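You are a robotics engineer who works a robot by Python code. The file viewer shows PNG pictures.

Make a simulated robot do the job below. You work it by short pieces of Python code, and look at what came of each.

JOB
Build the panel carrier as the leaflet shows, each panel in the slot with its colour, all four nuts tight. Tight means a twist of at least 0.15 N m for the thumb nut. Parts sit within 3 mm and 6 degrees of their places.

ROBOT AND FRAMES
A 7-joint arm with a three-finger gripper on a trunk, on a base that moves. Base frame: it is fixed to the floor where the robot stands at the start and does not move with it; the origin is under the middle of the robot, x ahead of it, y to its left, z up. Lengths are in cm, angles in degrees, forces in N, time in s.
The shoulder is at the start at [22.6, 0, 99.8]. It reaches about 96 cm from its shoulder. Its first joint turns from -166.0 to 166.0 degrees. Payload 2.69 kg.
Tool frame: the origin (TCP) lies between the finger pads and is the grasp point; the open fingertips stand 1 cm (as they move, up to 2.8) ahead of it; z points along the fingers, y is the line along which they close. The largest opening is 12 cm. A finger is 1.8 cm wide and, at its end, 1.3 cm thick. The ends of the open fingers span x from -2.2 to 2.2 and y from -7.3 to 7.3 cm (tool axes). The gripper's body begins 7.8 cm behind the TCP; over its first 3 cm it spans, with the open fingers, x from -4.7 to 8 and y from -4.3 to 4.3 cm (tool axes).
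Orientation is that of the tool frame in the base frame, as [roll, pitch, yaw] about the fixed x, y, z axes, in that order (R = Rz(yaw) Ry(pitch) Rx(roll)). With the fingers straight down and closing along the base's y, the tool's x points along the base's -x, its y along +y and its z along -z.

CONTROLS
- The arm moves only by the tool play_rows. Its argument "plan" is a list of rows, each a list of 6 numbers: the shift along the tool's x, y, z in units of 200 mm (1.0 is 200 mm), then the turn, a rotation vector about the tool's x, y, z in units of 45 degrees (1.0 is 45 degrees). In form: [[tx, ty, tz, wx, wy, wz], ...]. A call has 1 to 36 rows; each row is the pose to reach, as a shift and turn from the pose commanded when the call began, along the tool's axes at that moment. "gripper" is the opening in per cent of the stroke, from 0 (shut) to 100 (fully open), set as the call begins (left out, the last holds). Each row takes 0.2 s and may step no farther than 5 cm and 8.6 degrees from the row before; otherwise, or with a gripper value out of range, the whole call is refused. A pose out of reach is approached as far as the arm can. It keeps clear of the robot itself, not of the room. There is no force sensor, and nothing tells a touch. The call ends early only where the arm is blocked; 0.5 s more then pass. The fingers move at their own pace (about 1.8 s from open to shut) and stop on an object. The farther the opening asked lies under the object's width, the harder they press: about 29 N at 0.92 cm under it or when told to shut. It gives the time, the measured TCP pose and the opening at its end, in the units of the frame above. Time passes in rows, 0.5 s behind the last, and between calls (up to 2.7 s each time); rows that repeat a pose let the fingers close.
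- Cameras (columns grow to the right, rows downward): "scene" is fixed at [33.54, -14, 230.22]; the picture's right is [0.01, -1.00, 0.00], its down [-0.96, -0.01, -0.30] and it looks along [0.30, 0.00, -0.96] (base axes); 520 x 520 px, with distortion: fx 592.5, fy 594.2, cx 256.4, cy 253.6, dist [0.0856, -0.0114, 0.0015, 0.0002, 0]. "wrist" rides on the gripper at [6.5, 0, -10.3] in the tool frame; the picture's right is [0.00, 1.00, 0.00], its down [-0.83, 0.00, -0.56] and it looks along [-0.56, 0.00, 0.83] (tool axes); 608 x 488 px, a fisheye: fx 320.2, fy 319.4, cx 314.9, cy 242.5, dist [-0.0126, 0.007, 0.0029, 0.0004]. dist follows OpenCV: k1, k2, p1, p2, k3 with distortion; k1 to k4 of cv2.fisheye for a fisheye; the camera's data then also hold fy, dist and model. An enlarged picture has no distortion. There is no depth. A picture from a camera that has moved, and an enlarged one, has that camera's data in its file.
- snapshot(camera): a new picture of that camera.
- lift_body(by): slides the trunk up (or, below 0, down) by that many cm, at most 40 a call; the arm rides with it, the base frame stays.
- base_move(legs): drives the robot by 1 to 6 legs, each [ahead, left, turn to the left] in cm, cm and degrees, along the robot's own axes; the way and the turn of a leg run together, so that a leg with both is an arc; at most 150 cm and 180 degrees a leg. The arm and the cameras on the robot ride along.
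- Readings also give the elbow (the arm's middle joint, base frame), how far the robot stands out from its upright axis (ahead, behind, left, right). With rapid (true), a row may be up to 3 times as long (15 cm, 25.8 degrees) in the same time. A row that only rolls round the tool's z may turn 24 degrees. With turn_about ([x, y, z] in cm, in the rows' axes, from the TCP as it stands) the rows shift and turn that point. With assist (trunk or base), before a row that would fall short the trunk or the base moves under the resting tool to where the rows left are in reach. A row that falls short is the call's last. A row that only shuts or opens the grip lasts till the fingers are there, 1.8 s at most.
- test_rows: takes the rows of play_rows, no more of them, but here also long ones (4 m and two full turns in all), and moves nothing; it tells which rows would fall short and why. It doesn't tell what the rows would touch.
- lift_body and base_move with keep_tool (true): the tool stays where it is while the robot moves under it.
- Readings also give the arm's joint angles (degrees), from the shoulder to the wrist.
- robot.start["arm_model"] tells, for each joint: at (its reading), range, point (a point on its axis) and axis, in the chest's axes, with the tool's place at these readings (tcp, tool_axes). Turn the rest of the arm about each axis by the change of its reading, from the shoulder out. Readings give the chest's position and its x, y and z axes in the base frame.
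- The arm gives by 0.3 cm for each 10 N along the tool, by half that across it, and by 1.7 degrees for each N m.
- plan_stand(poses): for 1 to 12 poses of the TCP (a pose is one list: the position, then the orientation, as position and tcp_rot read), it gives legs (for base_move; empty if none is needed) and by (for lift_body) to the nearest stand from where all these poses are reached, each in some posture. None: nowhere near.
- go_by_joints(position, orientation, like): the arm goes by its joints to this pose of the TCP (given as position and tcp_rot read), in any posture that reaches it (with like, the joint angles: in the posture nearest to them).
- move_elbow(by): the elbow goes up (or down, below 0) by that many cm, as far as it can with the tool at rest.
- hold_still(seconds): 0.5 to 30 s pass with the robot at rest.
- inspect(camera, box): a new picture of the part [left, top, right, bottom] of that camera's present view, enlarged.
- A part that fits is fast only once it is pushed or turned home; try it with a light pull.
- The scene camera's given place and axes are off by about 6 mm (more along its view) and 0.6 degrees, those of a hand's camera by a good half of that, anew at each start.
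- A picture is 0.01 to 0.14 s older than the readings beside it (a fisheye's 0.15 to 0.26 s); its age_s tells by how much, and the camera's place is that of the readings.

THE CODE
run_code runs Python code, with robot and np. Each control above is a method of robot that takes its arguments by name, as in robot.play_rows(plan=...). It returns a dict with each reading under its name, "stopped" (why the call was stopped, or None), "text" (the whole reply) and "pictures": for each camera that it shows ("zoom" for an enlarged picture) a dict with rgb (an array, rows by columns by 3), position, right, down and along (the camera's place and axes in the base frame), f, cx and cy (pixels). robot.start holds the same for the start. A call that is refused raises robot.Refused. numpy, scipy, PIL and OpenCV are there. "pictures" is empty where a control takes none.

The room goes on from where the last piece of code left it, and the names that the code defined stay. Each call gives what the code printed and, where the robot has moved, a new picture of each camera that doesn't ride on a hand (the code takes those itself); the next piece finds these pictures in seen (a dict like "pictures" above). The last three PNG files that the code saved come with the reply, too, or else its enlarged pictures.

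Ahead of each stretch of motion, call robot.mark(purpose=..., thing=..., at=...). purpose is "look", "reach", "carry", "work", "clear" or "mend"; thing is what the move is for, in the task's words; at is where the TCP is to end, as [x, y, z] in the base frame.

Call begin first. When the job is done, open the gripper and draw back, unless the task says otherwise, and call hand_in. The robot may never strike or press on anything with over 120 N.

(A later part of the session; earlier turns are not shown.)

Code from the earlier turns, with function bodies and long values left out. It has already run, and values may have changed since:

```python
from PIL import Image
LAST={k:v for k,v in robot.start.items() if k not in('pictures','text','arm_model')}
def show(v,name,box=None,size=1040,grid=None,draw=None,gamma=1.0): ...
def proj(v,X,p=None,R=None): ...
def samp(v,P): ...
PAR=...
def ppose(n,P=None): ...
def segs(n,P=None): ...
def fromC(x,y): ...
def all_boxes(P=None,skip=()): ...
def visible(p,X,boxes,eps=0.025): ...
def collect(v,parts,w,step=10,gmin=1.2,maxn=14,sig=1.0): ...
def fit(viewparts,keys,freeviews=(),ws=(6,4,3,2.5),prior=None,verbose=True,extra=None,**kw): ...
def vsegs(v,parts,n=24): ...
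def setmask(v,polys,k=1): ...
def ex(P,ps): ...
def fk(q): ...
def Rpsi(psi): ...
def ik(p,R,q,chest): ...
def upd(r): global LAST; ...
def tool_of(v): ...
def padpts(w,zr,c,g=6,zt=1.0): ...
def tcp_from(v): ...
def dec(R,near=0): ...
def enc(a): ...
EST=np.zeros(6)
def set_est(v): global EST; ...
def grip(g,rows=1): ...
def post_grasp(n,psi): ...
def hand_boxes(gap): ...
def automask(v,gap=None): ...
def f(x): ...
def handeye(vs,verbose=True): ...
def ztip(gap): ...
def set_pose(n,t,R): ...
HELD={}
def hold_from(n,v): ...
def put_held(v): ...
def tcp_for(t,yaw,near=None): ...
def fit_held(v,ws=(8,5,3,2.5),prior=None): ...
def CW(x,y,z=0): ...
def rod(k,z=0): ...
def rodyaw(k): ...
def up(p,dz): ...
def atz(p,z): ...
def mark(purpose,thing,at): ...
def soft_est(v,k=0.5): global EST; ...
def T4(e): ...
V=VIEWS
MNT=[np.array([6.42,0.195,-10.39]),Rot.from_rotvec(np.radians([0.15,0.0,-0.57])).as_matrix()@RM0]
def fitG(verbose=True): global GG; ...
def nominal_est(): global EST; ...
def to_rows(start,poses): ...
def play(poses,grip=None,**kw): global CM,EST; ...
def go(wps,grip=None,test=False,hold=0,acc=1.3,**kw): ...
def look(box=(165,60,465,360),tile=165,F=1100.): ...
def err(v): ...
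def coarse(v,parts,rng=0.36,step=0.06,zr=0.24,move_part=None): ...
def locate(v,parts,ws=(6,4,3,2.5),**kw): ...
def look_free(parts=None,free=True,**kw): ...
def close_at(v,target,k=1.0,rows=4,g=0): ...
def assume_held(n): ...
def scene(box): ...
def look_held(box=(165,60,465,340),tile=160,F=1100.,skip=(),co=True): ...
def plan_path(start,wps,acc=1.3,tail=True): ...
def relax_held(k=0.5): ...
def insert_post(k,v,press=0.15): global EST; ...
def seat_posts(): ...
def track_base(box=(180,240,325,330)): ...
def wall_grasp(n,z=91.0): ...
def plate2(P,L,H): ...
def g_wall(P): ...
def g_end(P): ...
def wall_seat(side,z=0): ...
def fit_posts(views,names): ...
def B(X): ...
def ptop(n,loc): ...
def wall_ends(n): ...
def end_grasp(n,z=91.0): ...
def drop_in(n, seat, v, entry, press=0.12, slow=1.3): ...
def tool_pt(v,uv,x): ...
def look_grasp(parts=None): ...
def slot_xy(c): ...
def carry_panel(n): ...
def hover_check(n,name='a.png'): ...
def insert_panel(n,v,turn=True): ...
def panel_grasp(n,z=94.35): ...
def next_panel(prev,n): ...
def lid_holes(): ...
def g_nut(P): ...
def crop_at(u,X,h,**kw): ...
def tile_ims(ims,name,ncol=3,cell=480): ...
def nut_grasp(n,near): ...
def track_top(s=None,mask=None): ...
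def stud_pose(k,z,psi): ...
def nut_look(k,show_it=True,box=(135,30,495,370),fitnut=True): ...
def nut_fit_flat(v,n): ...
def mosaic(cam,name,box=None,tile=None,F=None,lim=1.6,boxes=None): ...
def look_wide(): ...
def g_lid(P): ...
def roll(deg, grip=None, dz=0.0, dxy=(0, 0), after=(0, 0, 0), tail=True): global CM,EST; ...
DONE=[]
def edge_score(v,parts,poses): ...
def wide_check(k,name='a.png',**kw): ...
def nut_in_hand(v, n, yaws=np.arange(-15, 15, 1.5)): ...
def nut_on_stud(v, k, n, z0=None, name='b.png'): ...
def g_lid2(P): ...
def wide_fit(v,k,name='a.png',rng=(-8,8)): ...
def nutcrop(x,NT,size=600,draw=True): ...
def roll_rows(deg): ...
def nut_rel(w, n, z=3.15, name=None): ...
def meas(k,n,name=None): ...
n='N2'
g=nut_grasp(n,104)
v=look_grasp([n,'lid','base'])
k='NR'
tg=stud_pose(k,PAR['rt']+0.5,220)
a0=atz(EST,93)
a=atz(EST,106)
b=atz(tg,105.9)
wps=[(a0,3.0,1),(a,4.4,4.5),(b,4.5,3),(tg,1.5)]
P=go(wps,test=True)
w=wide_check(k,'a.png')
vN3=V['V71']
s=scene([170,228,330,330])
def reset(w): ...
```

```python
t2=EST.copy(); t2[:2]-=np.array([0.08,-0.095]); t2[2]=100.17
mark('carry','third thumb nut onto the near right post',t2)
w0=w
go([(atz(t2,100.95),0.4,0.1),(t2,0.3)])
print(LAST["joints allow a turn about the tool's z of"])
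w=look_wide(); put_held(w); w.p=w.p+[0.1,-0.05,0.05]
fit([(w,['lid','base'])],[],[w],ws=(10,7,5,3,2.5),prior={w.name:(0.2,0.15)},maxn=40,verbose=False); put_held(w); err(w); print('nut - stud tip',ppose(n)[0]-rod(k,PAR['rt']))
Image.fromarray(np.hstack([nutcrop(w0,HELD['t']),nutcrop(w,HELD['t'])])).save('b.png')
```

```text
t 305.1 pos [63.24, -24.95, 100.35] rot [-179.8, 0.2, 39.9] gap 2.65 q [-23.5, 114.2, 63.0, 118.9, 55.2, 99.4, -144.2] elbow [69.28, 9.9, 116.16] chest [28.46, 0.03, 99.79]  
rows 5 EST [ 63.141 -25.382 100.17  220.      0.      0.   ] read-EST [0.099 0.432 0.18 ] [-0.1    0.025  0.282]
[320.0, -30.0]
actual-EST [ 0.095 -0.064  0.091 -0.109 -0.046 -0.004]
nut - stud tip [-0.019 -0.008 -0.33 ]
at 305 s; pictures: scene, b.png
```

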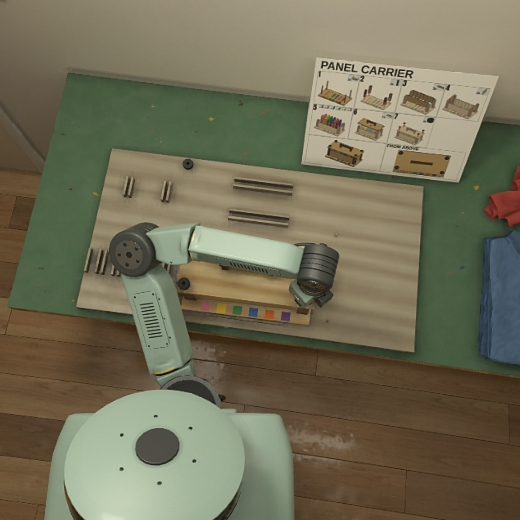

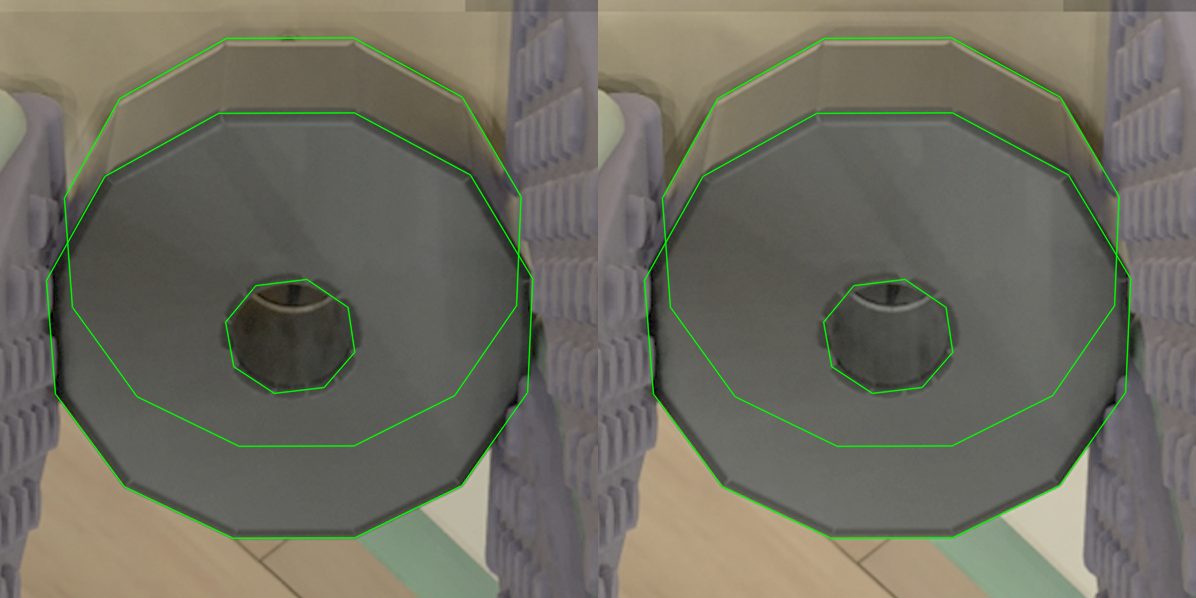

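```python
mark('work','thumb nut on the near right post',atz(EST,99.97))
r=roll(310,dz=-0.2,dxy=(-0.04,-0.025)); h,rel=meas(k,n,'a.png')
if 0.2<h<0.5:
    roll(-300,grip=30); h,rel0=meas(k,n,'b.png')
    roll(300,grip=17); h,rel=meas(k,n,'c.png')
```

```text
t 308.8 pos [63.16, -24.94, 100.11] rot [-179.8, 0.1, 90.1] gap 2.65 q [-18.2, 105.1, 58.7, 119.1, 60.0, 108.0, 159.5] elbow [71.97, 7.62, 110.83] chest [28.4, -0.08, 99.73]  
  EST [ 63.101 -25.407  99.97  -90.      0.      0.   ] read-EST [0.059 0.467 0.14 ] [ 0.1 -0.1  0.2] [10.0, -340.0]
coarse [-0.04  0.08  0.24] 2.09 at0 1.6 76
pts 239 actual-EST [0.076 0.094 0.336 0.945 0.094 0.183] TCP - stud axis [-0.007  0.178] TCP above lid 3.634
   nut vs hand 1.7 world yaw30 17.6 score 25.9 (worst 20.1) [ 1.012 -2.     6.   ]
   >>> height 0.350  nut vs hand 1.7  yaw30 17.2
t 312.4 pos [63.1, -25.16, 99.7] rot [-180.0, 0.0, 29.9] gap 3.6 q [-23.9, 114.8, 64.0, 119.8, 55.5, 97.9, -134.4] elbow [68.96, 9.98, 116.38] chest [28.46, 0.01, 99.83]  
  EST [ 63.101 -25.407  99.97  210.      0.      0.   ] read-EST [-0.001  0.247 -0.27 ] [-0.1  0.   0. ] [310.0, -40.0]
coarse [0.16 0.12 0.16] 2.49 at0 1.35 62
pts 216 actual-EST [ 0.173 -0.075 -0.057 -2.231  0.245  0.136] TCP - stud axis [0.091 0.015] TCP above lid 3.241
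   nut vs hand 4.1 world yaw30 16.8 score 33.8 (worst 26.5) [ 1.025  0.    16.   ]
   >>> height 0.378  nut vs hand 4.1  yaw30 16.7
t 316.8 pos [63.23, -25.18, 99.66] rot [-179.9, -0.2, 90.1] gap 2.67 q [-17.5, 104.2, 58.9, 119.6, 60.8, 108.5, 158.9] elbow [72.28, 7.24, 110.28] chest [28.59, -0.05, 99.58]  
  EST [ 63.101 -25.407  99.97  -90.      0.      0.   ] read-EST [ 0.129  0.227 -0.31 ] [0.1 0.2 0.1] [10.0, -340.0]
coarse [ 0.   -0.08 -0.24] 2.94 at0 1.42 74
pts 238 actual-EST [ 0.095 -0.099 -0.271  0.16   0.279  0.051] TCP - stud axis [ 0.017 -0.007] TCP above lid 3.027
   nut vs hand 2.8 world yaw30 17.9 score 23.5 (worst 18.0) [ 1.012 -2.    20.   ]
   >>> height 0.318  nut vs hand 2.8  yaw30 17.8
at 317 s; pictures: scene, a.png, b.png, c.png
```

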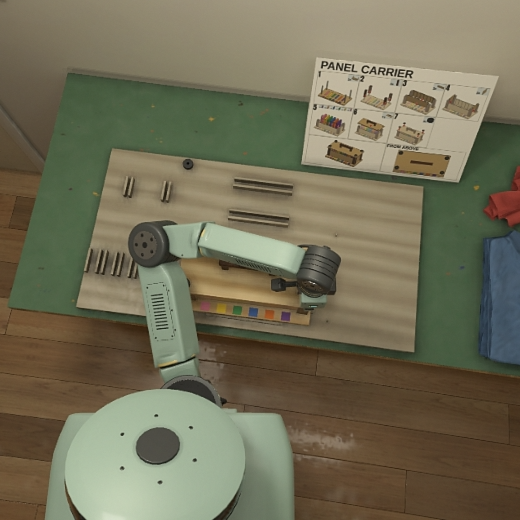

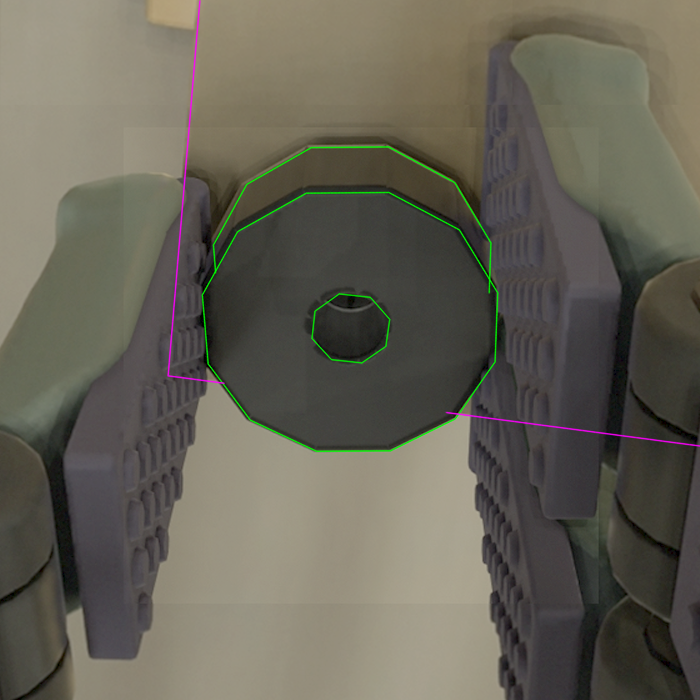

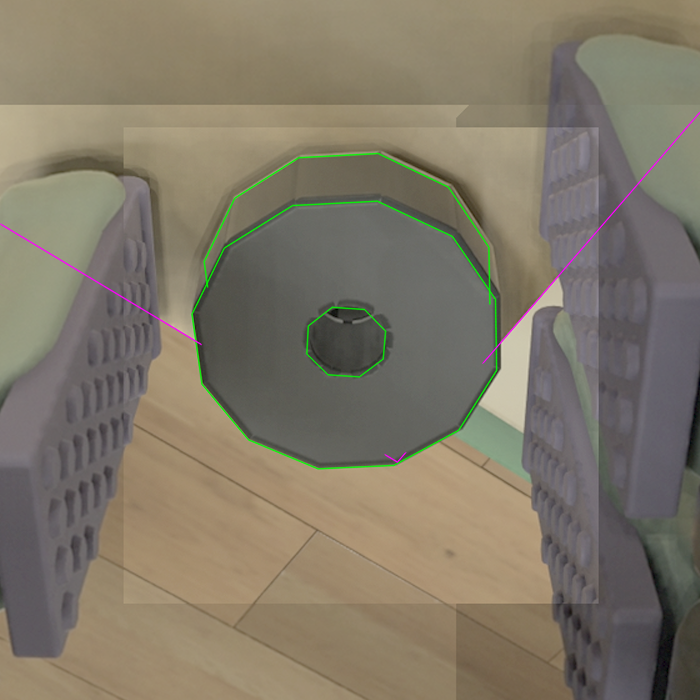

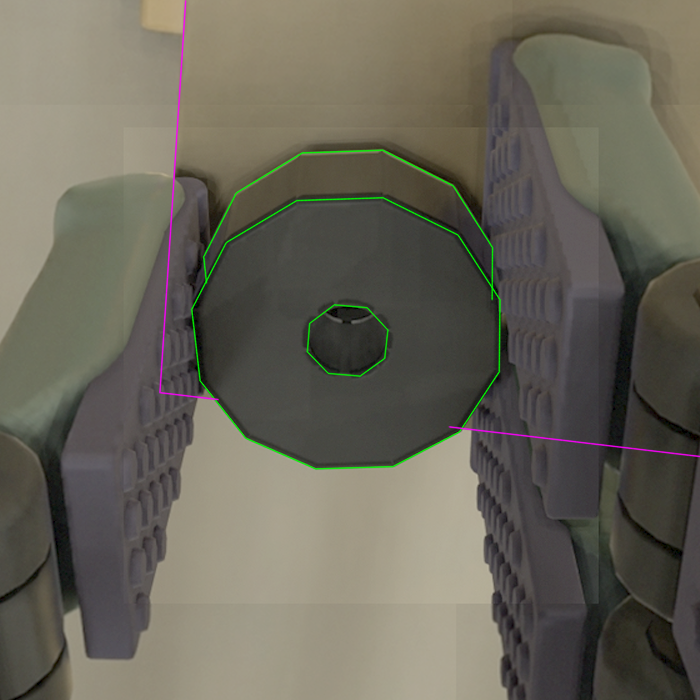

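```python
roll(-300,grip=30,dz=0.15); h,rel0=meas(k,n,'a.png')
if h<0.34:
    roll(300,grip=17); h,rel=meas(k,n,'b.png')
```

```text
t 320.8 pos [63.09, -25.03, 100.12] rot [179.8, 0.1, 30.2] gap 3.56 q [-23.7, 114.7, 63.3, 119.3, 55.2, 98.6, -134.5] elbow [69.27, 10.15, 116.3] chest [28.46, 0.03, 99.8]  
  EST [ 63.101 -25.407 100.12  210.      0.      0.   ] read-EST [-0.011  0.377  0.   ] [ 0.2   -0.223 -0.014] [310.0, -40.0]
coarse [ 0.   -0.12  0.  ] 3.73 at0 2.37 63
pts 211 actual-EST [ 0.057 -0.182 -0.008 -1.182  0.162  0.069] TCP - stud axis [-0.022 -0.095] TCP above lid 3.440
   nut vs hand 5.0 world yaw30 18.9 score 34.9 (worst 26.1) [ 1.012 -4.    -6.   ]
   >>> height 0.297  nut vs hand 5.0  yaw30 18.4
t 324.6 pos [63.12, -25.17, 100.08] rot [-179.6, -0.1, 89.8] gap 2.62 q [-18.3, 105.6, 59.2, 119.2, 59.8, 107.4, 160.0] elbow [71.94, 7.65, 111.33] chest [28.51, -0.02, 99.72]  
  EST [ 63.101 -25.407 100.12  -90.      0.      0.   ] read-EST [ 0.019  0.237 -0.04 ] [-0.2    0.101  0.4  ] [10.0, -340.0]
coarse [ 0.   -0.04  0.  ] 3.21 at0 2.84 81
pts 238 actual-EST [ 0.04  -0.069  0.026  4.506  0.011  0.167] TCP - stud axis [-0.043  0.012] TCP above lid 3.473
   nut vs hand 2.9 world yaw30 22.4 score 25.5 (worst 19.5) [ 1.025  2.    -6.   ]
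   >>> height 0.208  nut vs hand 2.9  yaw30 22.0
at 325 s; pictures: scene, a.png, b.png
```

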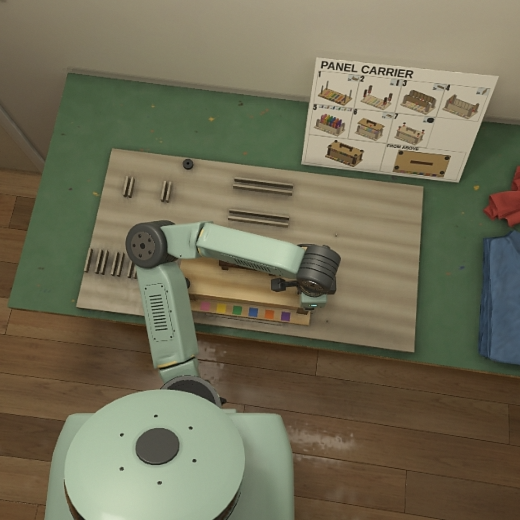

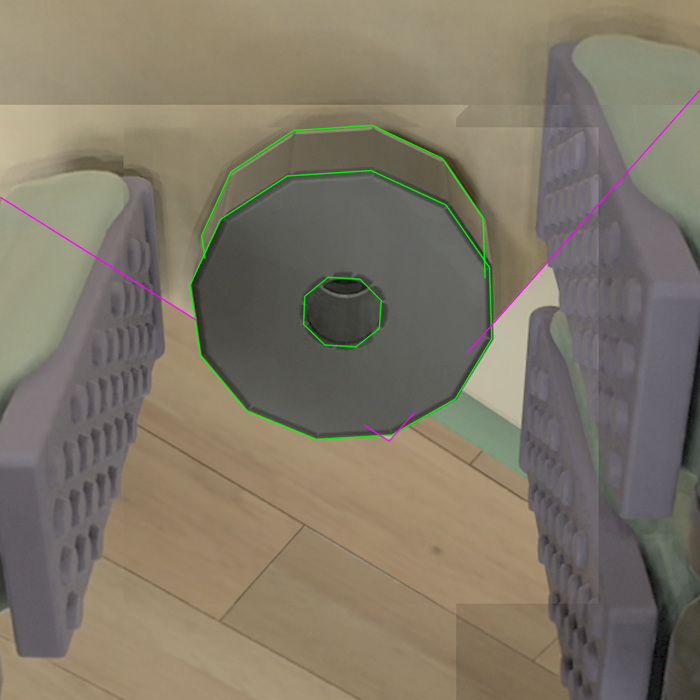

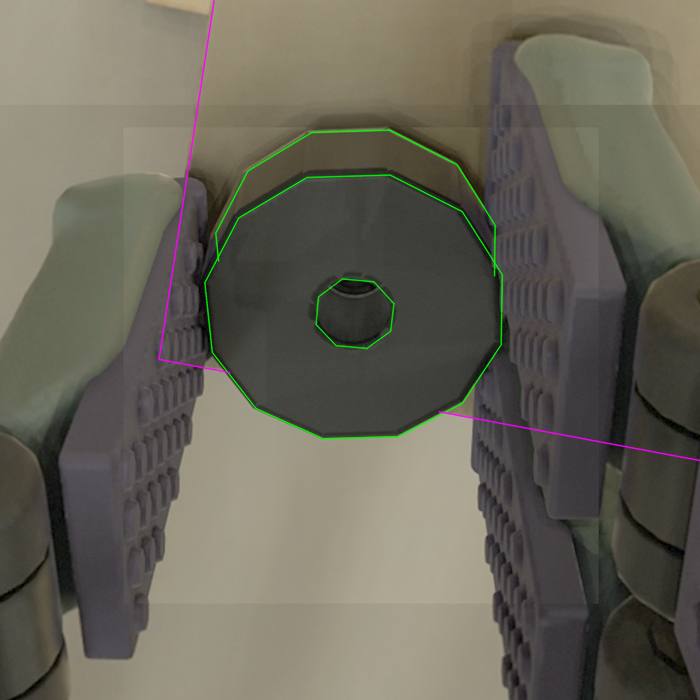

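```python
for i in range(2):
    roll(-300,grip=30); h,rel0=meas(k,n,'a.png')
    roll(300,grip=17); h,rel=meas(k,n,'b.png')
    if abs((rel-rel0+15)%30-15)>7: print('slipped'); break
```

```text
t 328.3 pos [63.05, -25.11, 100.16] rot [-180.0, 0.1, 30.2] gap 3.58 q [-24.3, 116.0, 63.9, 119.3, 54.4, 97.5, -133.8] elbow [68.7, 9.95, 117.2] chest [28.5, 0.01, 99.83]  
  EST [ 63.101 -25.407 100.12  210.      0.      0.   ] read-EST [-0.051  0.297  0.04 ] [ 0.2   -0.05   0.086] [310.0, -40.0]
coarse [ 0.08 -0.08  0.16] 3.61 at0 2.41 65
pts 257 actual-EST [ 0.048 -0.135  0.057 -0.523 -0.255 -0.602] TCP - stud axis [-0.005 -0.065] TCP above lid 3.505
   nut vs hand 3.4 world yaw30 17.8 score 37.2 (worst 27.8) [  1.  -6. -10.]
   >>> height 0.222  nut vs hand 3.4  yaw30 17.7
t 332.2 pos [63.06, -25.06, 100.1] rot [180.0, 0.0, 89.8] gap 2.6 q [-17.5, 104.2, 58.7, 119.4, 60.8, 108.6, 159.3] elbow [72.08, 7.52, 110.24] chest [28.41, -0.07, 99.86]  
  EST [ 63.101 -25.407 100.12  -90.      0.      0.   ] read-EST [-0.041  0.347 -0.02 ] [-0.2  0.   0. ] [10.0, -340.0]
coarse [ 0.   -0.12 -0.08] 2.31 at0 1.72 76
pts 244 actual-EST [ 0.114 -0.097  0.036  1.924 -0.096 -0.02 ] TCP - stud axis [ 0.038 -0.021] TCP above lid 3.483
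   nut vs hand 7.7 world yaw30 24.6 score 28.0 (worst 20.6) [  1.012  -6.    -14.   ]
   >>> height 0.105  nut vs hand 7.7  yaw30 24.1
t 336.4 pos [63.14, -25.02, 100.01] rot [179.8, 0.0, 29.9] gap 3.56 q [-23.9, 115.0, 63.6, 119.5, 55.1, 98.2, -134.1] elbow [68.78, 9.76, 116.07] chest [28.55, 0.09, 99.81]  
  EST [ 63.101 -25.407 100.12  210.      0.      0.   ] read-EST [ 0.039  0.387 -0.11 ] [-0.1   -0.173 -0.1  ] [310.0, -40.0]
coarse [ 0.   -0.12  0.08] 3.56 at0 2.36 66
pts 256 actual-EST [ 0.014 -0.118  0.07   0.121 -0.281 -0.507] TCP - stud axis [-0.042 -0.049] TCP above lid 3.518
   nut vs hand 6.3 world yaw30 21.4 score 36.7 (worst 26.9) [  1.  -4. -16.]
   >>> height 0.137  nut vs hand 6.3  yaw30 21.2
t 340.3 pos [63.17, -25.02, 99.93] rot [-179.7, -0.3, 90.6] gap 2.65 q [-17.4, 103.8, 58.7, 119.6, 60.9, 108.9, 158.3] elbow [72.41, 7.24, 110.56] chest [28.5, -0.0, 100.0]  
  EST [ 63.101 -25.407 100.12  -90.      0.      0.   ] read-EST [ 0.069  0.387 -0.19 ] [0.601 0.297 0.303] [10.0, -340.0]
coarse [ 0.16  0.16 -0.16] 2.76 at0 1.22 79
pts 232 actual-EST [ 0.123  0.039 -0.135  3.07   0.355  0.192] TCP - stud axis [0.038 0.133] TCP above lid 3.313
   nut vs hand 8.2 world yaw30 26.3 score 26.2 (worst 19.1) [ 1. -4.  4.]
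   >>> height 0.071  nut vs hand 8.2  yaw30 26.3
at 340 s; pictures: scene, a.png, b.png
```

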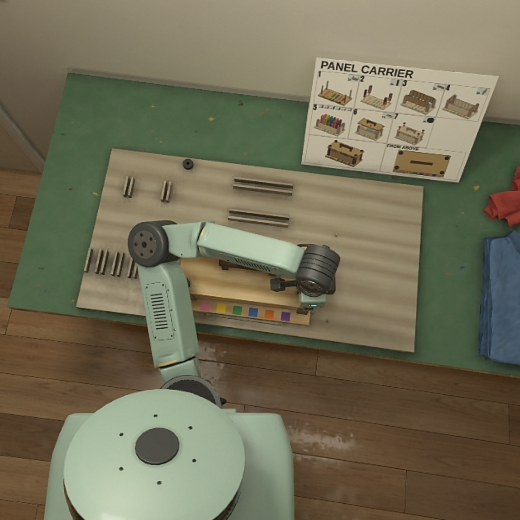

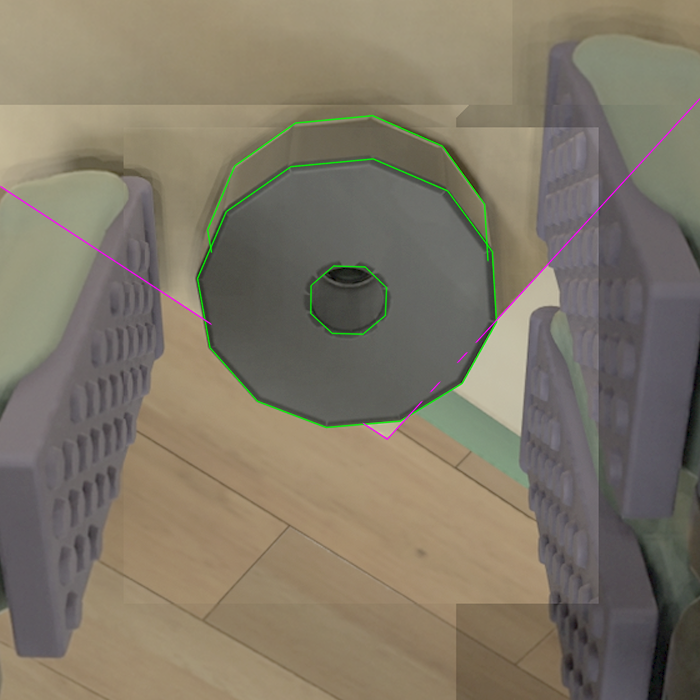

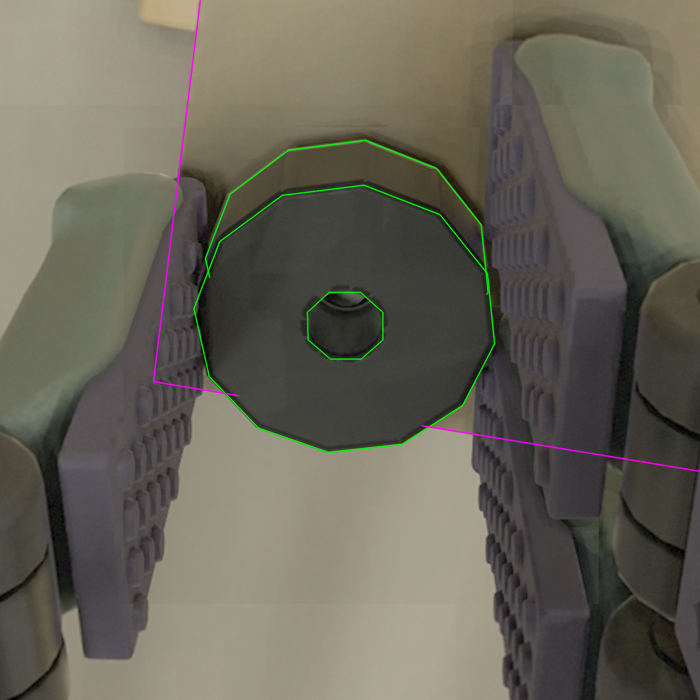

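```python
r=roll(9,grip=0); h,rel=meas(k,n,'a.png')
```

```text
t 341.8 pos [63.19, -25.02, 99.93] rot [-179.6, -0.2, 81.8] gap 2.65 q [-18.6, 106.0, 59.3, 119.2, 59.6, 107.2, 168.4] elbow [72.03, 8.06, 111.4] chest [28.48, -0.02, 99.59]  
  EST [ 63.101 -25.407 100.12  -99.      0.      0.   ] read-EST [ 0.089  0.387 -0.19 ] [0.801 0.255 0.367] [0.0, -350.0]
coarse [ 0.12  0.12 -0.16] 3.12 at0 1.22 52
pts 213 actual-EST [ 0.144  0.006 -0.15   1.272  0.271  0.024] TCP - stud axis [0.066 0.097] TCP above lid 3.297
   nut vs hand 10.3 world yaw30 17.6 score 27.0 (worst 20.7) [ 1. -4.  2.]
   >>> height 0.051  nut vs hand 10.3  yaw30 17.3
at 342 s; pictures: scene, a.png
```

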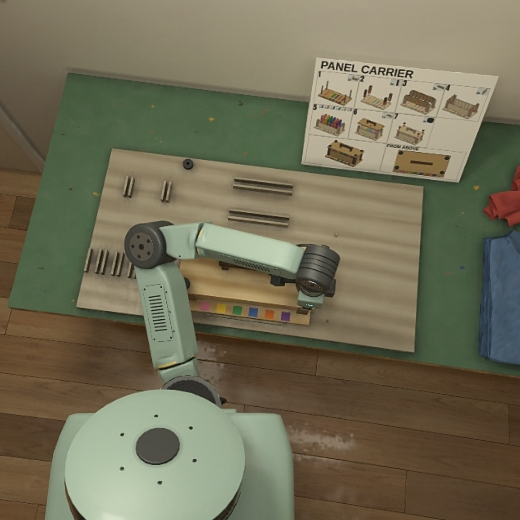

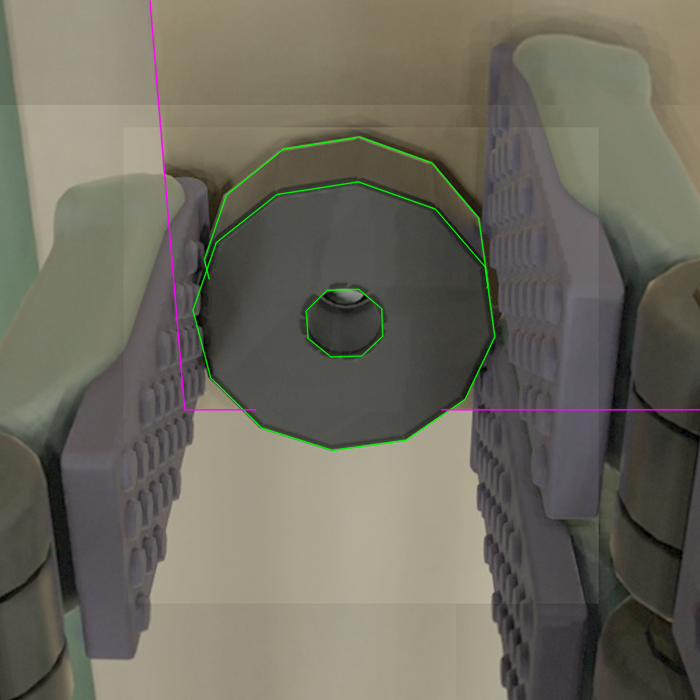

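```python
mark('clear','thumb nut on the near right post',EST); y0=LAST['tcp_rot'][2]; grip(36); print('spring back',y0-LAST['tcp_rot'][2])
h,rel=meas(k,n,'a.png')
```

```text
t 342.5 pos [63.17, -25.04, 100.1] rot [-179.8, -0.2, 81.3] gap 4.37 q [-18.4, 106.0, 59.2, 118.9, 59.6, 107.4, 168.9] elbow [71.85, 7.72, 111.04] chest [28.48, -0.04, 99.59]  
spring back 0.5
coarse [0.04 0.12 0.  ] 2.03 at0 1.73 62
pts 229 actual-EST [ 0.144 -0.142 -0.051  0.412  0.262  0.002] TCP - stud axis [ 0.067 -0.052] TCP above lid 3.397
   nut vs hand 10.4 world yaw30 16.8 score 32.3 (worst 23.6) [  1.012  -6.    -12.   ]
   >>> height 0.066  nut vs hand 10.4  yaw30 16.6
at 343 s; pictures: scene, a.png
```

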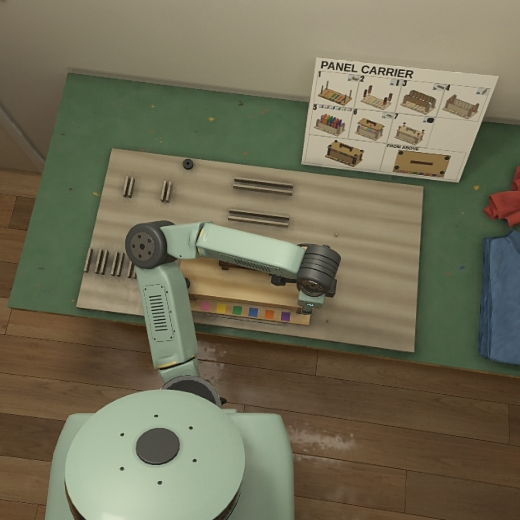

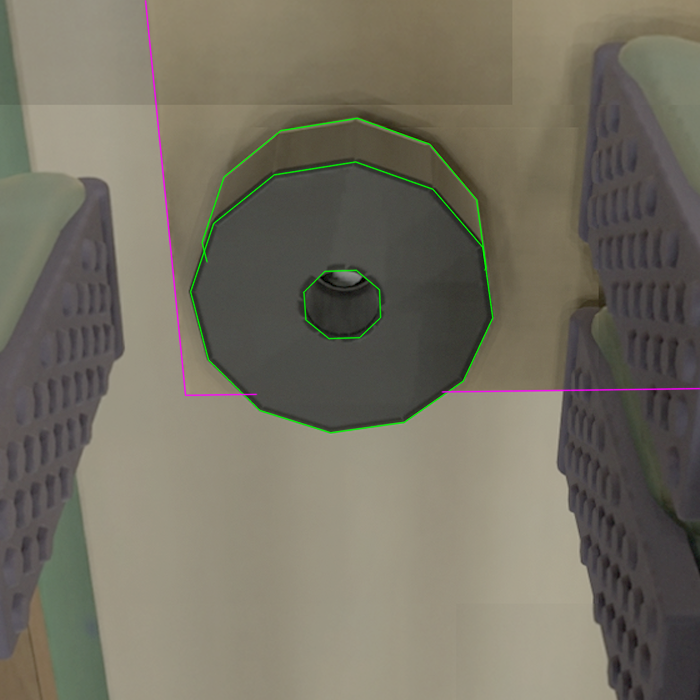

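```python
DONE.append('N2')
s=scene([172,148,204,180]); n='N4'
best=[]
for y in np.arange(-15,15,2.0):
    PAR['N4.yaw']=y; S=segs(n); c=ppose(n)[0]; zt=S[:,:,2].max(); top=S[(np.abs(S[:,:,2]-zt)<0.01).all(1)&(np.linalg.norm(S[:,0,:2]-c[:2],axis=1)>1)]
    t=np.array([.05,.25,.5,.75,.95]); X=top[:,0,None]+t[None,:,None]*(top[:,1]-top[:,0])[:,None]; u=proj(s,X); d=proj(s,top[:,1])-proj(s,top[:,0]); d/=np.linalg.norm(d,axis=1,keepdims=True); nr=np.c_[-d[:,1],d[:,0]][:,None]
    best.append((y,max(np.linalg.norm(samp(s,u+[du,dv]+0.7*nr)-samp(s,u+[du,dv]-0.7*nr),axis=-1).mean() for du in(-1,-.5,0,.5,1) for dv in(-1,-.5,0,.5,1))))
print(np.round(best,1).T); PAR['N4.yaw']=max(best,key=lambda x:x[1])[0]
Image.fromarray(np.hstack([show(s,None,size=600,gamma=0.6),show(s,None,size=600,gamma=0.6,draw=vsegs(s,[n]))])).save('a.png')
fitG(False); nominal_est()
g=nut_grasp(n,105); print(g)
a=atz(EST,105.0); a[3]+=24
b=atz(g,104.5); b[3]-=45
c=atz(g,92)
wps=[(a,3.0,2.5),(b,4.5,9),(c,4.2,1),(g,1.6)]
P=go(wps,test=True); print(np.round(np.c_[P[:,:4],[B(p[:3])[:2] for p in P]],1))
```

```text
[[-15.  -13.  -11.   -9.   -7.   -5.   -3.   -1.    1.    3.    5.    7.    9.   11.   13. ]
 [ 47.3  49.   52.9  55.1  57.8  57.8  56.4  54.5  50.7  47.7  47.8  44.4  42.7  43.5  46.3]]
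nominal-EST [-0. -0.  0. -0.  0.  0.]
[102.798   4.714  87.176 100.      0.      0.   ]
33 rows every row is in reach
[[ 63.1 -25.4 100.5 -97.4  -5.6 -14.2]
 [ 63.1 -25.4 101.3 -93.4  -5.6 -14.2]
 [ 63.1 -25.4 102.4 -87.9  -5.6 -14.2]
 [ 63.1 -25.4 103.5 -82.5  -5.6 -14.2]
 [ 63.2 -25.3 104.5 -76.9  -5.5 -14.1]
 [ 64.7 -24.2 105.  -69.7  -4.2 -12.8]
 [ 67.2 -22.3 104.9 -61.6  -1.9 -10.6]
 [ 69.7 -20.4 104.9 -53.4   0.3  -8.4]
 [ 72.2 -18.5 104.9 -45.2   2.6  -6.2]
 [ 74.7 -16.6 104.9 -37.    4.8  -4. ]
 [ 77.2 -14.7 104.8 -28.8   7.1  -1.8]
 [ 79.7 -12.8 104.8 -20.7   9.3   0.4]
 [ 82.2 -10.9 104.8 -12.5  11.6   2.5]
 [ 84.7  -9.  104.7  -4.3  13.8   4.7]
 [ 87.2  -7.1 104.7   3.9  16.    6.9]
 [ 89.7  -5.2 104.7  12.   18.3   9.1]
 [ 92.2  -3.3 104.6  20.2  20.5  11.3]
 [ 94.7  -1.5 104.6  28.4  22.8  13.5]
 [ 97.2   0.4 104.6  36.6  25.   15.7]
 [ 99.5   2.2 104.4  44.7  27.1  17.7]
 [101.2   3.5 103.7  52.7  28.6  19.2]
 [102.3   4.3 102.5  60.6  29.6  20.1]
 [102.8   4.7 100.8  68.3  30.   20.6]
 [102.8   4.7  98.7  76.   30.1  20.6]
 [102.8   4.7  96.6  83.6  30.1  20.6]
 [102.8   4.7  94.5  91.1  30.1  20.6]
 [102.8   4.7  92.9  96.7  30.1  20.6]
 [102.8   4.7  91.6  99.8  30.1  20.6]
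 [102.8   4.7  89.9 100.   30.1  20.6]
 [102.8   4.7  88.4 100.   30.1  20.6]
 [102.8   4.7  87.5 100.   30.1  20.6]
 [102.8   4.7  87.3 100.   30.1  20.6]
 [102.8   4.7  87.2 100.   30.1  20.6]]
at 343 s; pictures: scene, a.png
```

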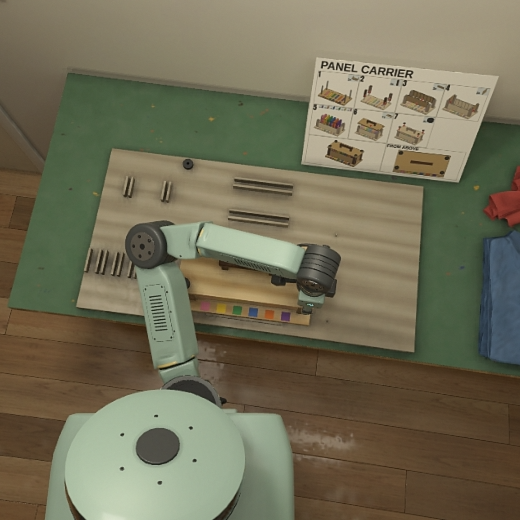

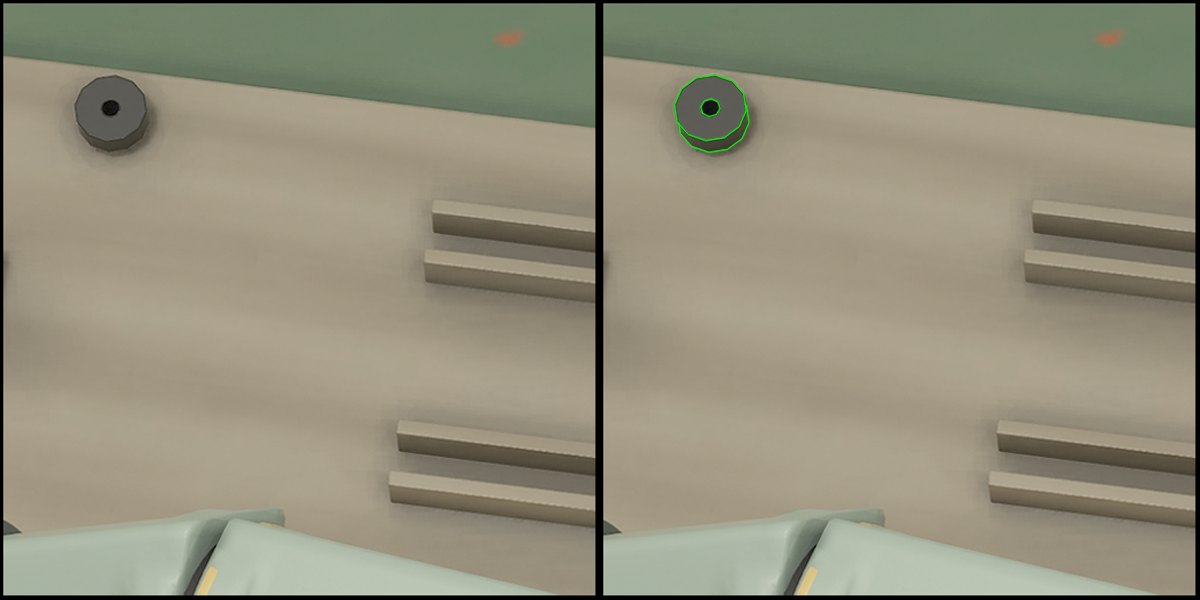

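```python
wps[-1]=(atz(g,g[2]+0.1),1.6)
mark('reach','fourth thumb nut',g)
go(wps)
v=look_grasp([n]); show(v,'a.png',size=900,draw=vsegs(v,[n]),gamma=0.7)
```

```text
t 349.3 pos [102.65, 4.97, 87.26] rot [179.7, 0.4, -80.0] gap 4.37 q [-35.8, 104.5, 95.6, 61.9, 74.6, 92.4, 54.2] elbow [68.84, 17.53, 108.78] chest [28.44, -0.02, 99.8]  
rows 33 EST [102.798   4.714  87.276 100.      0.      0.   ] read-EST [-0.148  0.256 -0.016] [0.001 0.342 0.365]
V98/N4:105,0.48

V98 dp [-0.053  0.202 -0.108] dr [-0.037 -0.009  0.014] sd [0.016 0.016 0.015 0.067 0.067 0.069]
actual-EST [-0.053  0.195 -0.112  0.014 -0.037 -0.009]
at 349 s; pictures: scene, a.png
```

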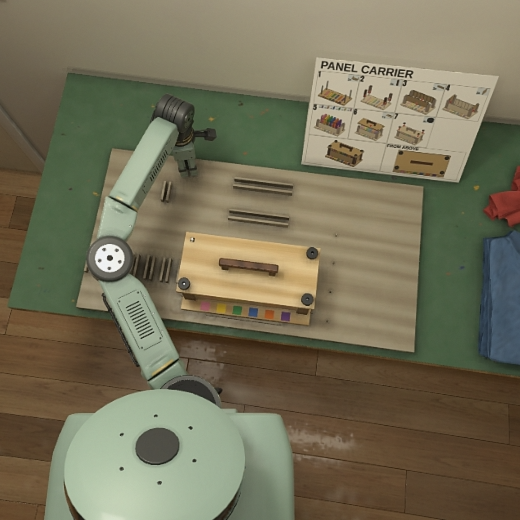

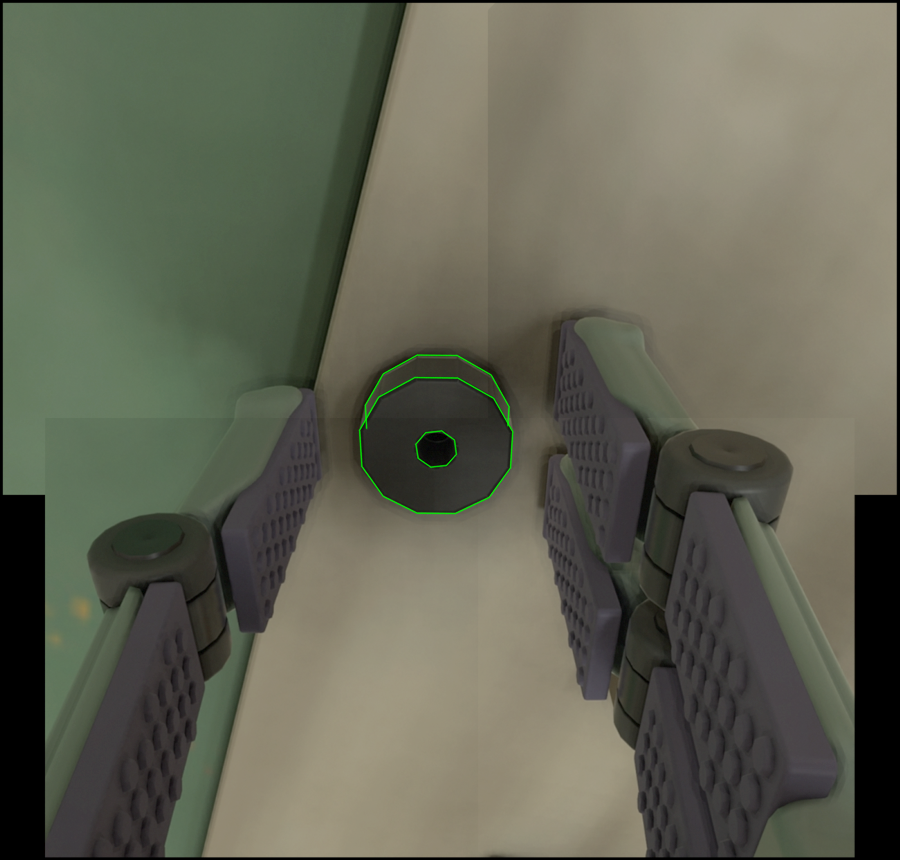

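```python
close_at(v,g,k=0.65)
assert 2.55<LAST['finger_gap']<2.85
assume_held(n); HELD['t']=np.array([-0.05,-0.02,3.22]); fitG(False); nominal_est()
s=track_top()
for m,kk in [('N1','FR'),('N3','NL'),('N2','NR')]: PAR[m+'.x'],PAR[m+'.y']=rod(kk)[:2]; PAR[m+'.z']=PAR['base.z']+PAR['pH']+PAR['lt']+0.06
show(s,'c.png',size=1000,draw=vsegs(s,['lid','base','N1','N2','N3']))
k='FL'; tg=stud_pose(k,PAR['rt']+0.5,266); print(tg)
a=atz(EST,93); a[3]+=14
b=EST+0.62*(tg-EST); b[2]=102.8; b[3]=EST[3]+105
c=atz(tg,102.6); c[3]-=4
wps=[(a,3.5,4),(b,4.4,4),(c,4.0,1.2),(tg,1.0)]
P=go(wps,test=True); print(np.round(np.c_[P[:,:4],[B(p[:3])[:2] for p in P]],1))
mark('carry','fourth thumb nut to the far left post',tg)
go(wps)
w=wide_check(k,'a.png'); put_held(w); print('nut - stud tip',ppose(n)[0]-rod(k,PAR['rt']))
vN2=V['V85']; NT2=(-0.09,-0.014,3.15)
Image.fromarray(np.vstack([np.hstack([nutcrop(vN2,NT2),nutcrop(w,NT2)]),np.hstack([nutcrop(vN2,(0,0,3),draw=False),nutcrop(w,(0,0,3),draw=False)])])).save('b.png')
```

```text
actual-EST [-0.053  0.195 -0.112  0.014 -0.037 -0.009]
t 350.2 pos [102.75, 4.92, 87.35] rot [179.8, 0.3, -80.0] gap 2.62 q [-35.6, 104.5, 95.6, 61.7, 74.7, 92.4, 54.2] elbow [69.0, 17.48, 108.86] chest [28.45, -0.02, 99.8]  
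rows 4 EST [102.798   4.714  87.176 100.      0.      0.   ] read-EST [-0.048  0.206  0.174] [0.001 0.261 0.249]
nominal-EST [ 0.034 -0.127  0.112 -0.009  0.024  0.006]
S21/base:128,0.05 S21/lid:309,0.19
base.x=70.410(+0.006,s0.004) base.y=-11.966(+0.063,s0.005) base.yaw=-7.192(-0.117,s0.026) lid.x=70.422(-0.001,s0.002) lid.y=-12.027(+0.062,s0.003) lid.yaw=-187.159(-0.119,s0.012)
lid in base [ 0.019 -0.059 10.401] 0.03310567088487559
[ 77.688   1.526 101.16  266.      0.      0.   ]
27 rows every row is in reach
[[102.8   4.6  87.9 101.6  30.1  20.5]
 [102.8   4.6  89.5 105.5  30.1  20.5]
 [102.7   4.6  91.8 111.6  30.   20.4]
 [102.    4.5  93.4 118.7  29.3  20.3]
 [100.7   4.3  94.4 126.6  28.   20. ]
 [ 99.3   4.2  95.2 134.4  26.7  19.6]
 [ 98.    4.   96.1 142.3  25.4  19.3]
 [ 96.6   3.8  96.9 150.2  24.   19. ]
 [ 95.3   3.7  97.7 158.1  22.7  18.6]
 [ 93.9   3.5  98.6 165.9  21.4  18.3]
 [ 92.6   3.3  99.4 173.8  20.1  18. ]
 [ 91.2   3.2 100.3 181.7  18.8  17.6]
 [ 89.9   3.  101.1 189.6  17.4  17.3]
 [ 88.5   2.8 102.  197.4  16.1  17. ]
 [ 87.2   2.7 102.6 205.1  14.8  16.6]
 [ 86.    2.5 102.8 212.5  13.6  16.3]
 [ 84.8   2.4 102.7 219.6  12.5  16. ]
 [ 83.6   2.2 102.7 226.8  11.3  15.7]
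 [ 82.4   2.1 102.7 233.9  10.1  15.5]
 [ 81.2   2.  102.7 241.1   9.   15.2]
 [ 80.    1.8 102.6 248.3   7.8  14.9]
 [ 78.8   1.7 102.6 255.4   6.6  14.6]
 [ 77.9   1.6 102.6 260.8   5.7  14.4]
 [ 77.7   1.5 101.9 264.    5.5  14.3]
 [ 77.7   1.5 101.4 265.4   5.5  14.3]
 [ 77.7   1.5 101.2 265.8   5.5  14.3]
 [ 77.7   1.5 101.2 266.    5.5  14.3]]
t 355.7 pos [77.68, 1.82, 101.03] rot [-179.8, 0.0, 86.1] gap 2.62 q [-66.3, 114.3, 66.3, 111.2, 58.0, 101.3, -139.5] elbow [54.33, 28.28, 115.99] chest [28.47, 0.04, 99.72]  
rows 27 EST [ 77.688   1.526 101.16  266.      0.      0.   ] read-EST [-0.008  0.294 -0.13 ] [0.1   0.014 0.2  ]
coarse [-0.08  0.    0.16] 2.98 at0 0.82 141
pts 335 actual-EST [-0.081 -0.01   0.132 -0.593 -0.017  0.186] TCP - stud axis [-0.065  0.037] TCP above lid 4.620
nut - stud tip [-0.091 -0.011  0.632]
at 356 s; pictures: scene, c.png, a.png, b.png
```

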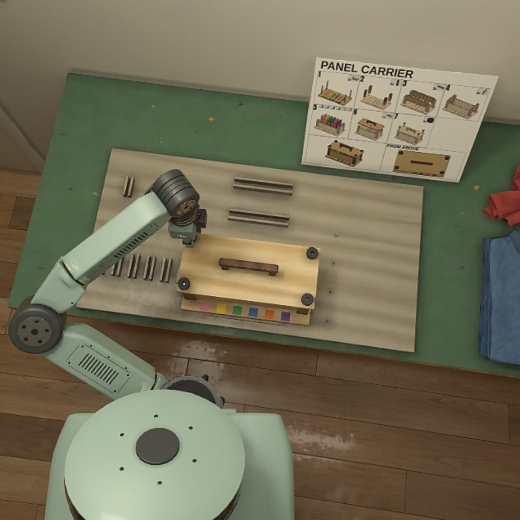

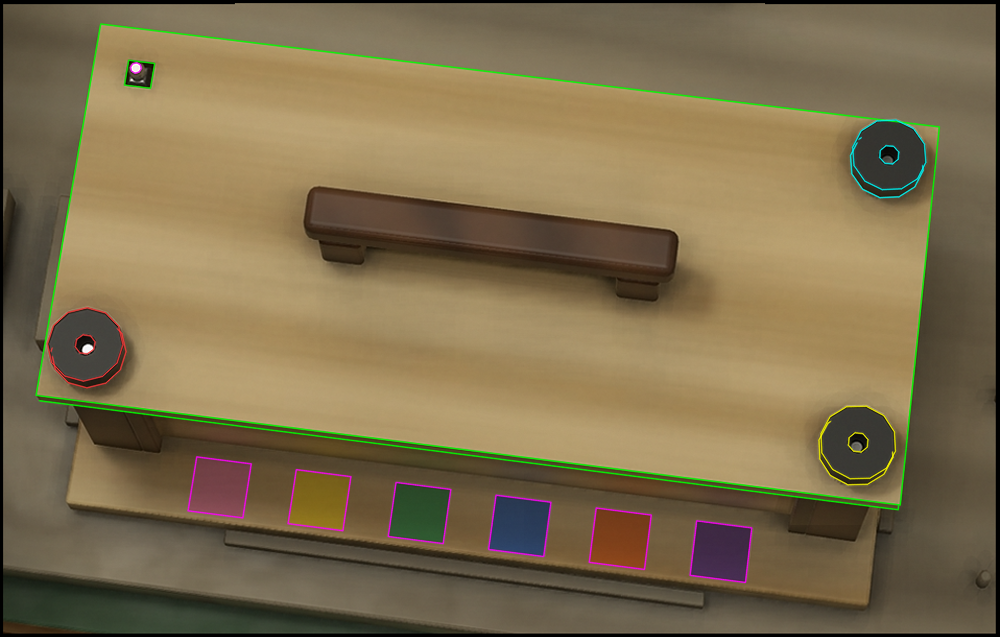

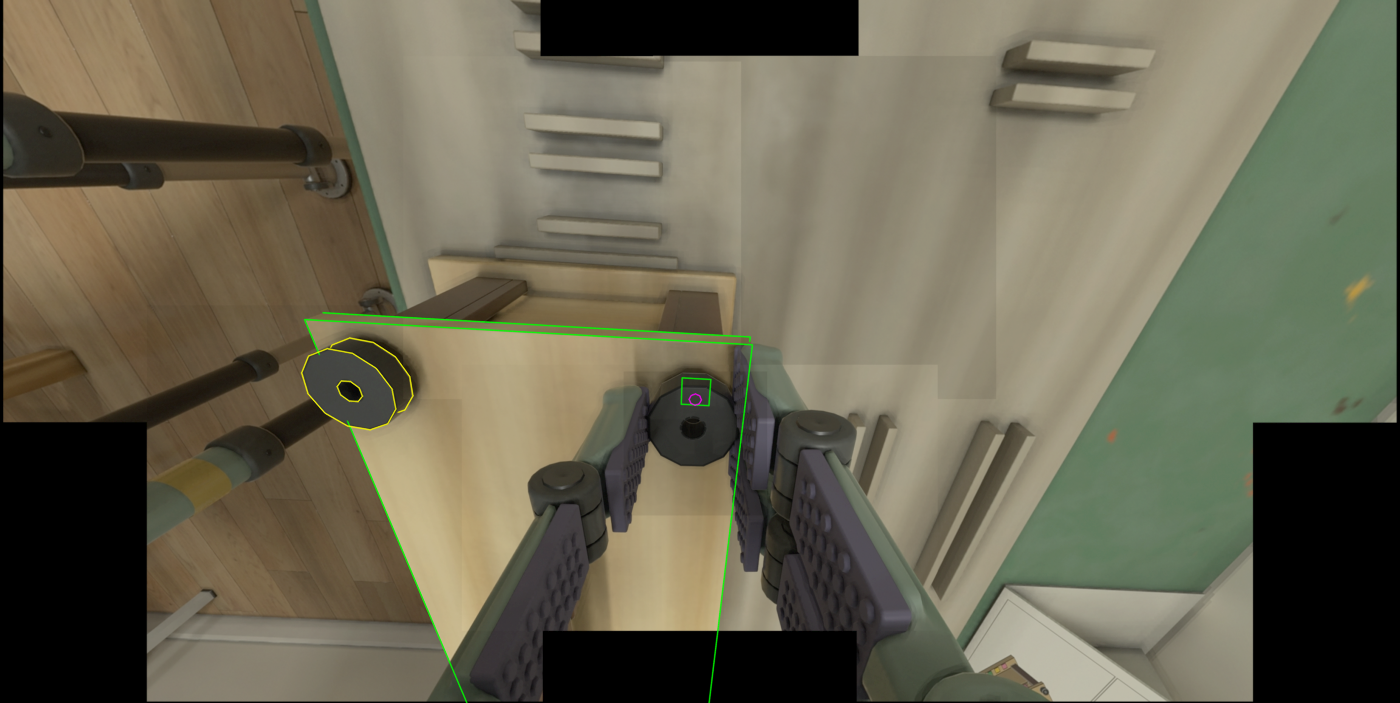

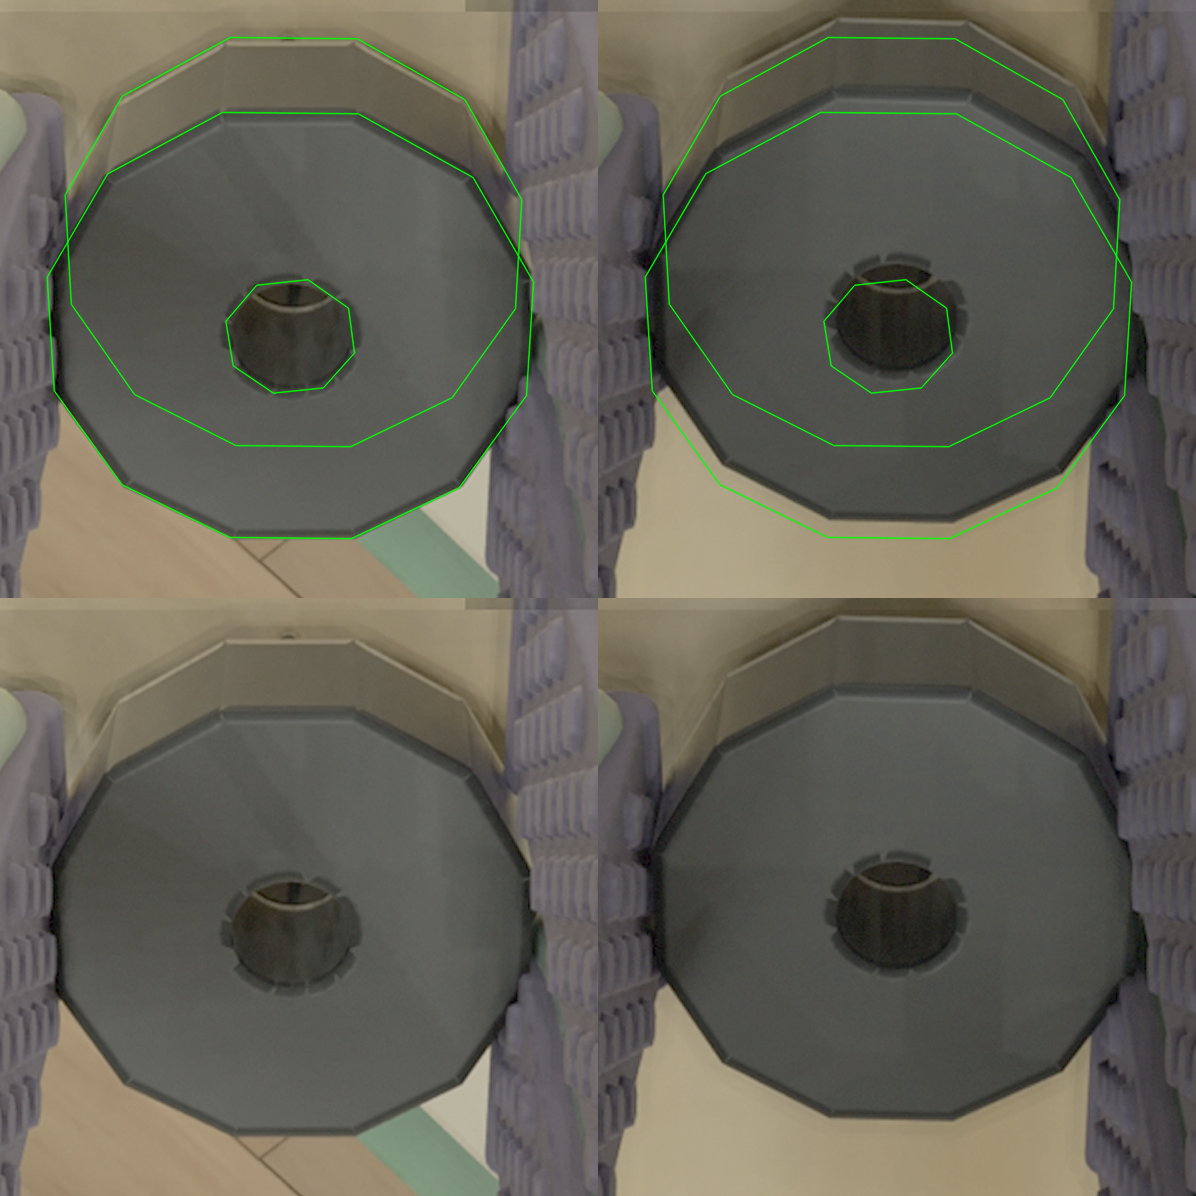

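```python
HELD['t']=np.array([0.0,0.025,3.2]); put_held(w); d=ppose(n)[0]-rod(k,PAR['rt']); print(d)
t2=EST.copy(); t2[:2]-=d[:2]*0.9; t2[2]=100.2
mark('carry','fourth thumb nut onto the far left post',t2)
w0=w
go([(atz(t2,100.95),0.4,0.1),(t2,0.3)])
print(LAST["joints allow a turn about the tool's z of"])
w=wide_check(k,None); put_held(w); print('nut - stud tip',ppose(n)[0]-rod(k,PAR['rt']))
Image.fromarray(np.hstack([nutcrop(w0,HELD['t']),nutcrop(w,HELD['t'])])).save('b.png')
```

```text
[-0.043  0.035  0.652]
t 356.6 pos [77.81, 1.83, 100.7] rot [-179.8, 0.1, 86.1] gap 2.62 q [-66.2, 114.1, 66.8, 111.6, 58.5, 100.6, -139.6] elbow [54.56, 28.16, 115.64] chest [28.42, 0.04, 99.76]  
rows 4 EST [ 77.727   1.494 100.2   266.      0.      0.   ] read-EST [0.083 0.336 0.5  ] [ 0.1   -0.086  0.206]
[320.0, -30.0]
coarse [-0.16  0.04  0.24] 2.01 at0 1.74 121
pts 346 actual-EST [0.08  0.004 0.433 0.057 0.065 0.086] TCP - stud axis [0.138 0.024] TCP above lid 3.960
nut - stud tip [ 0.162  0.023 -0.008]
at 357 s; pictures: scene, b.png
```

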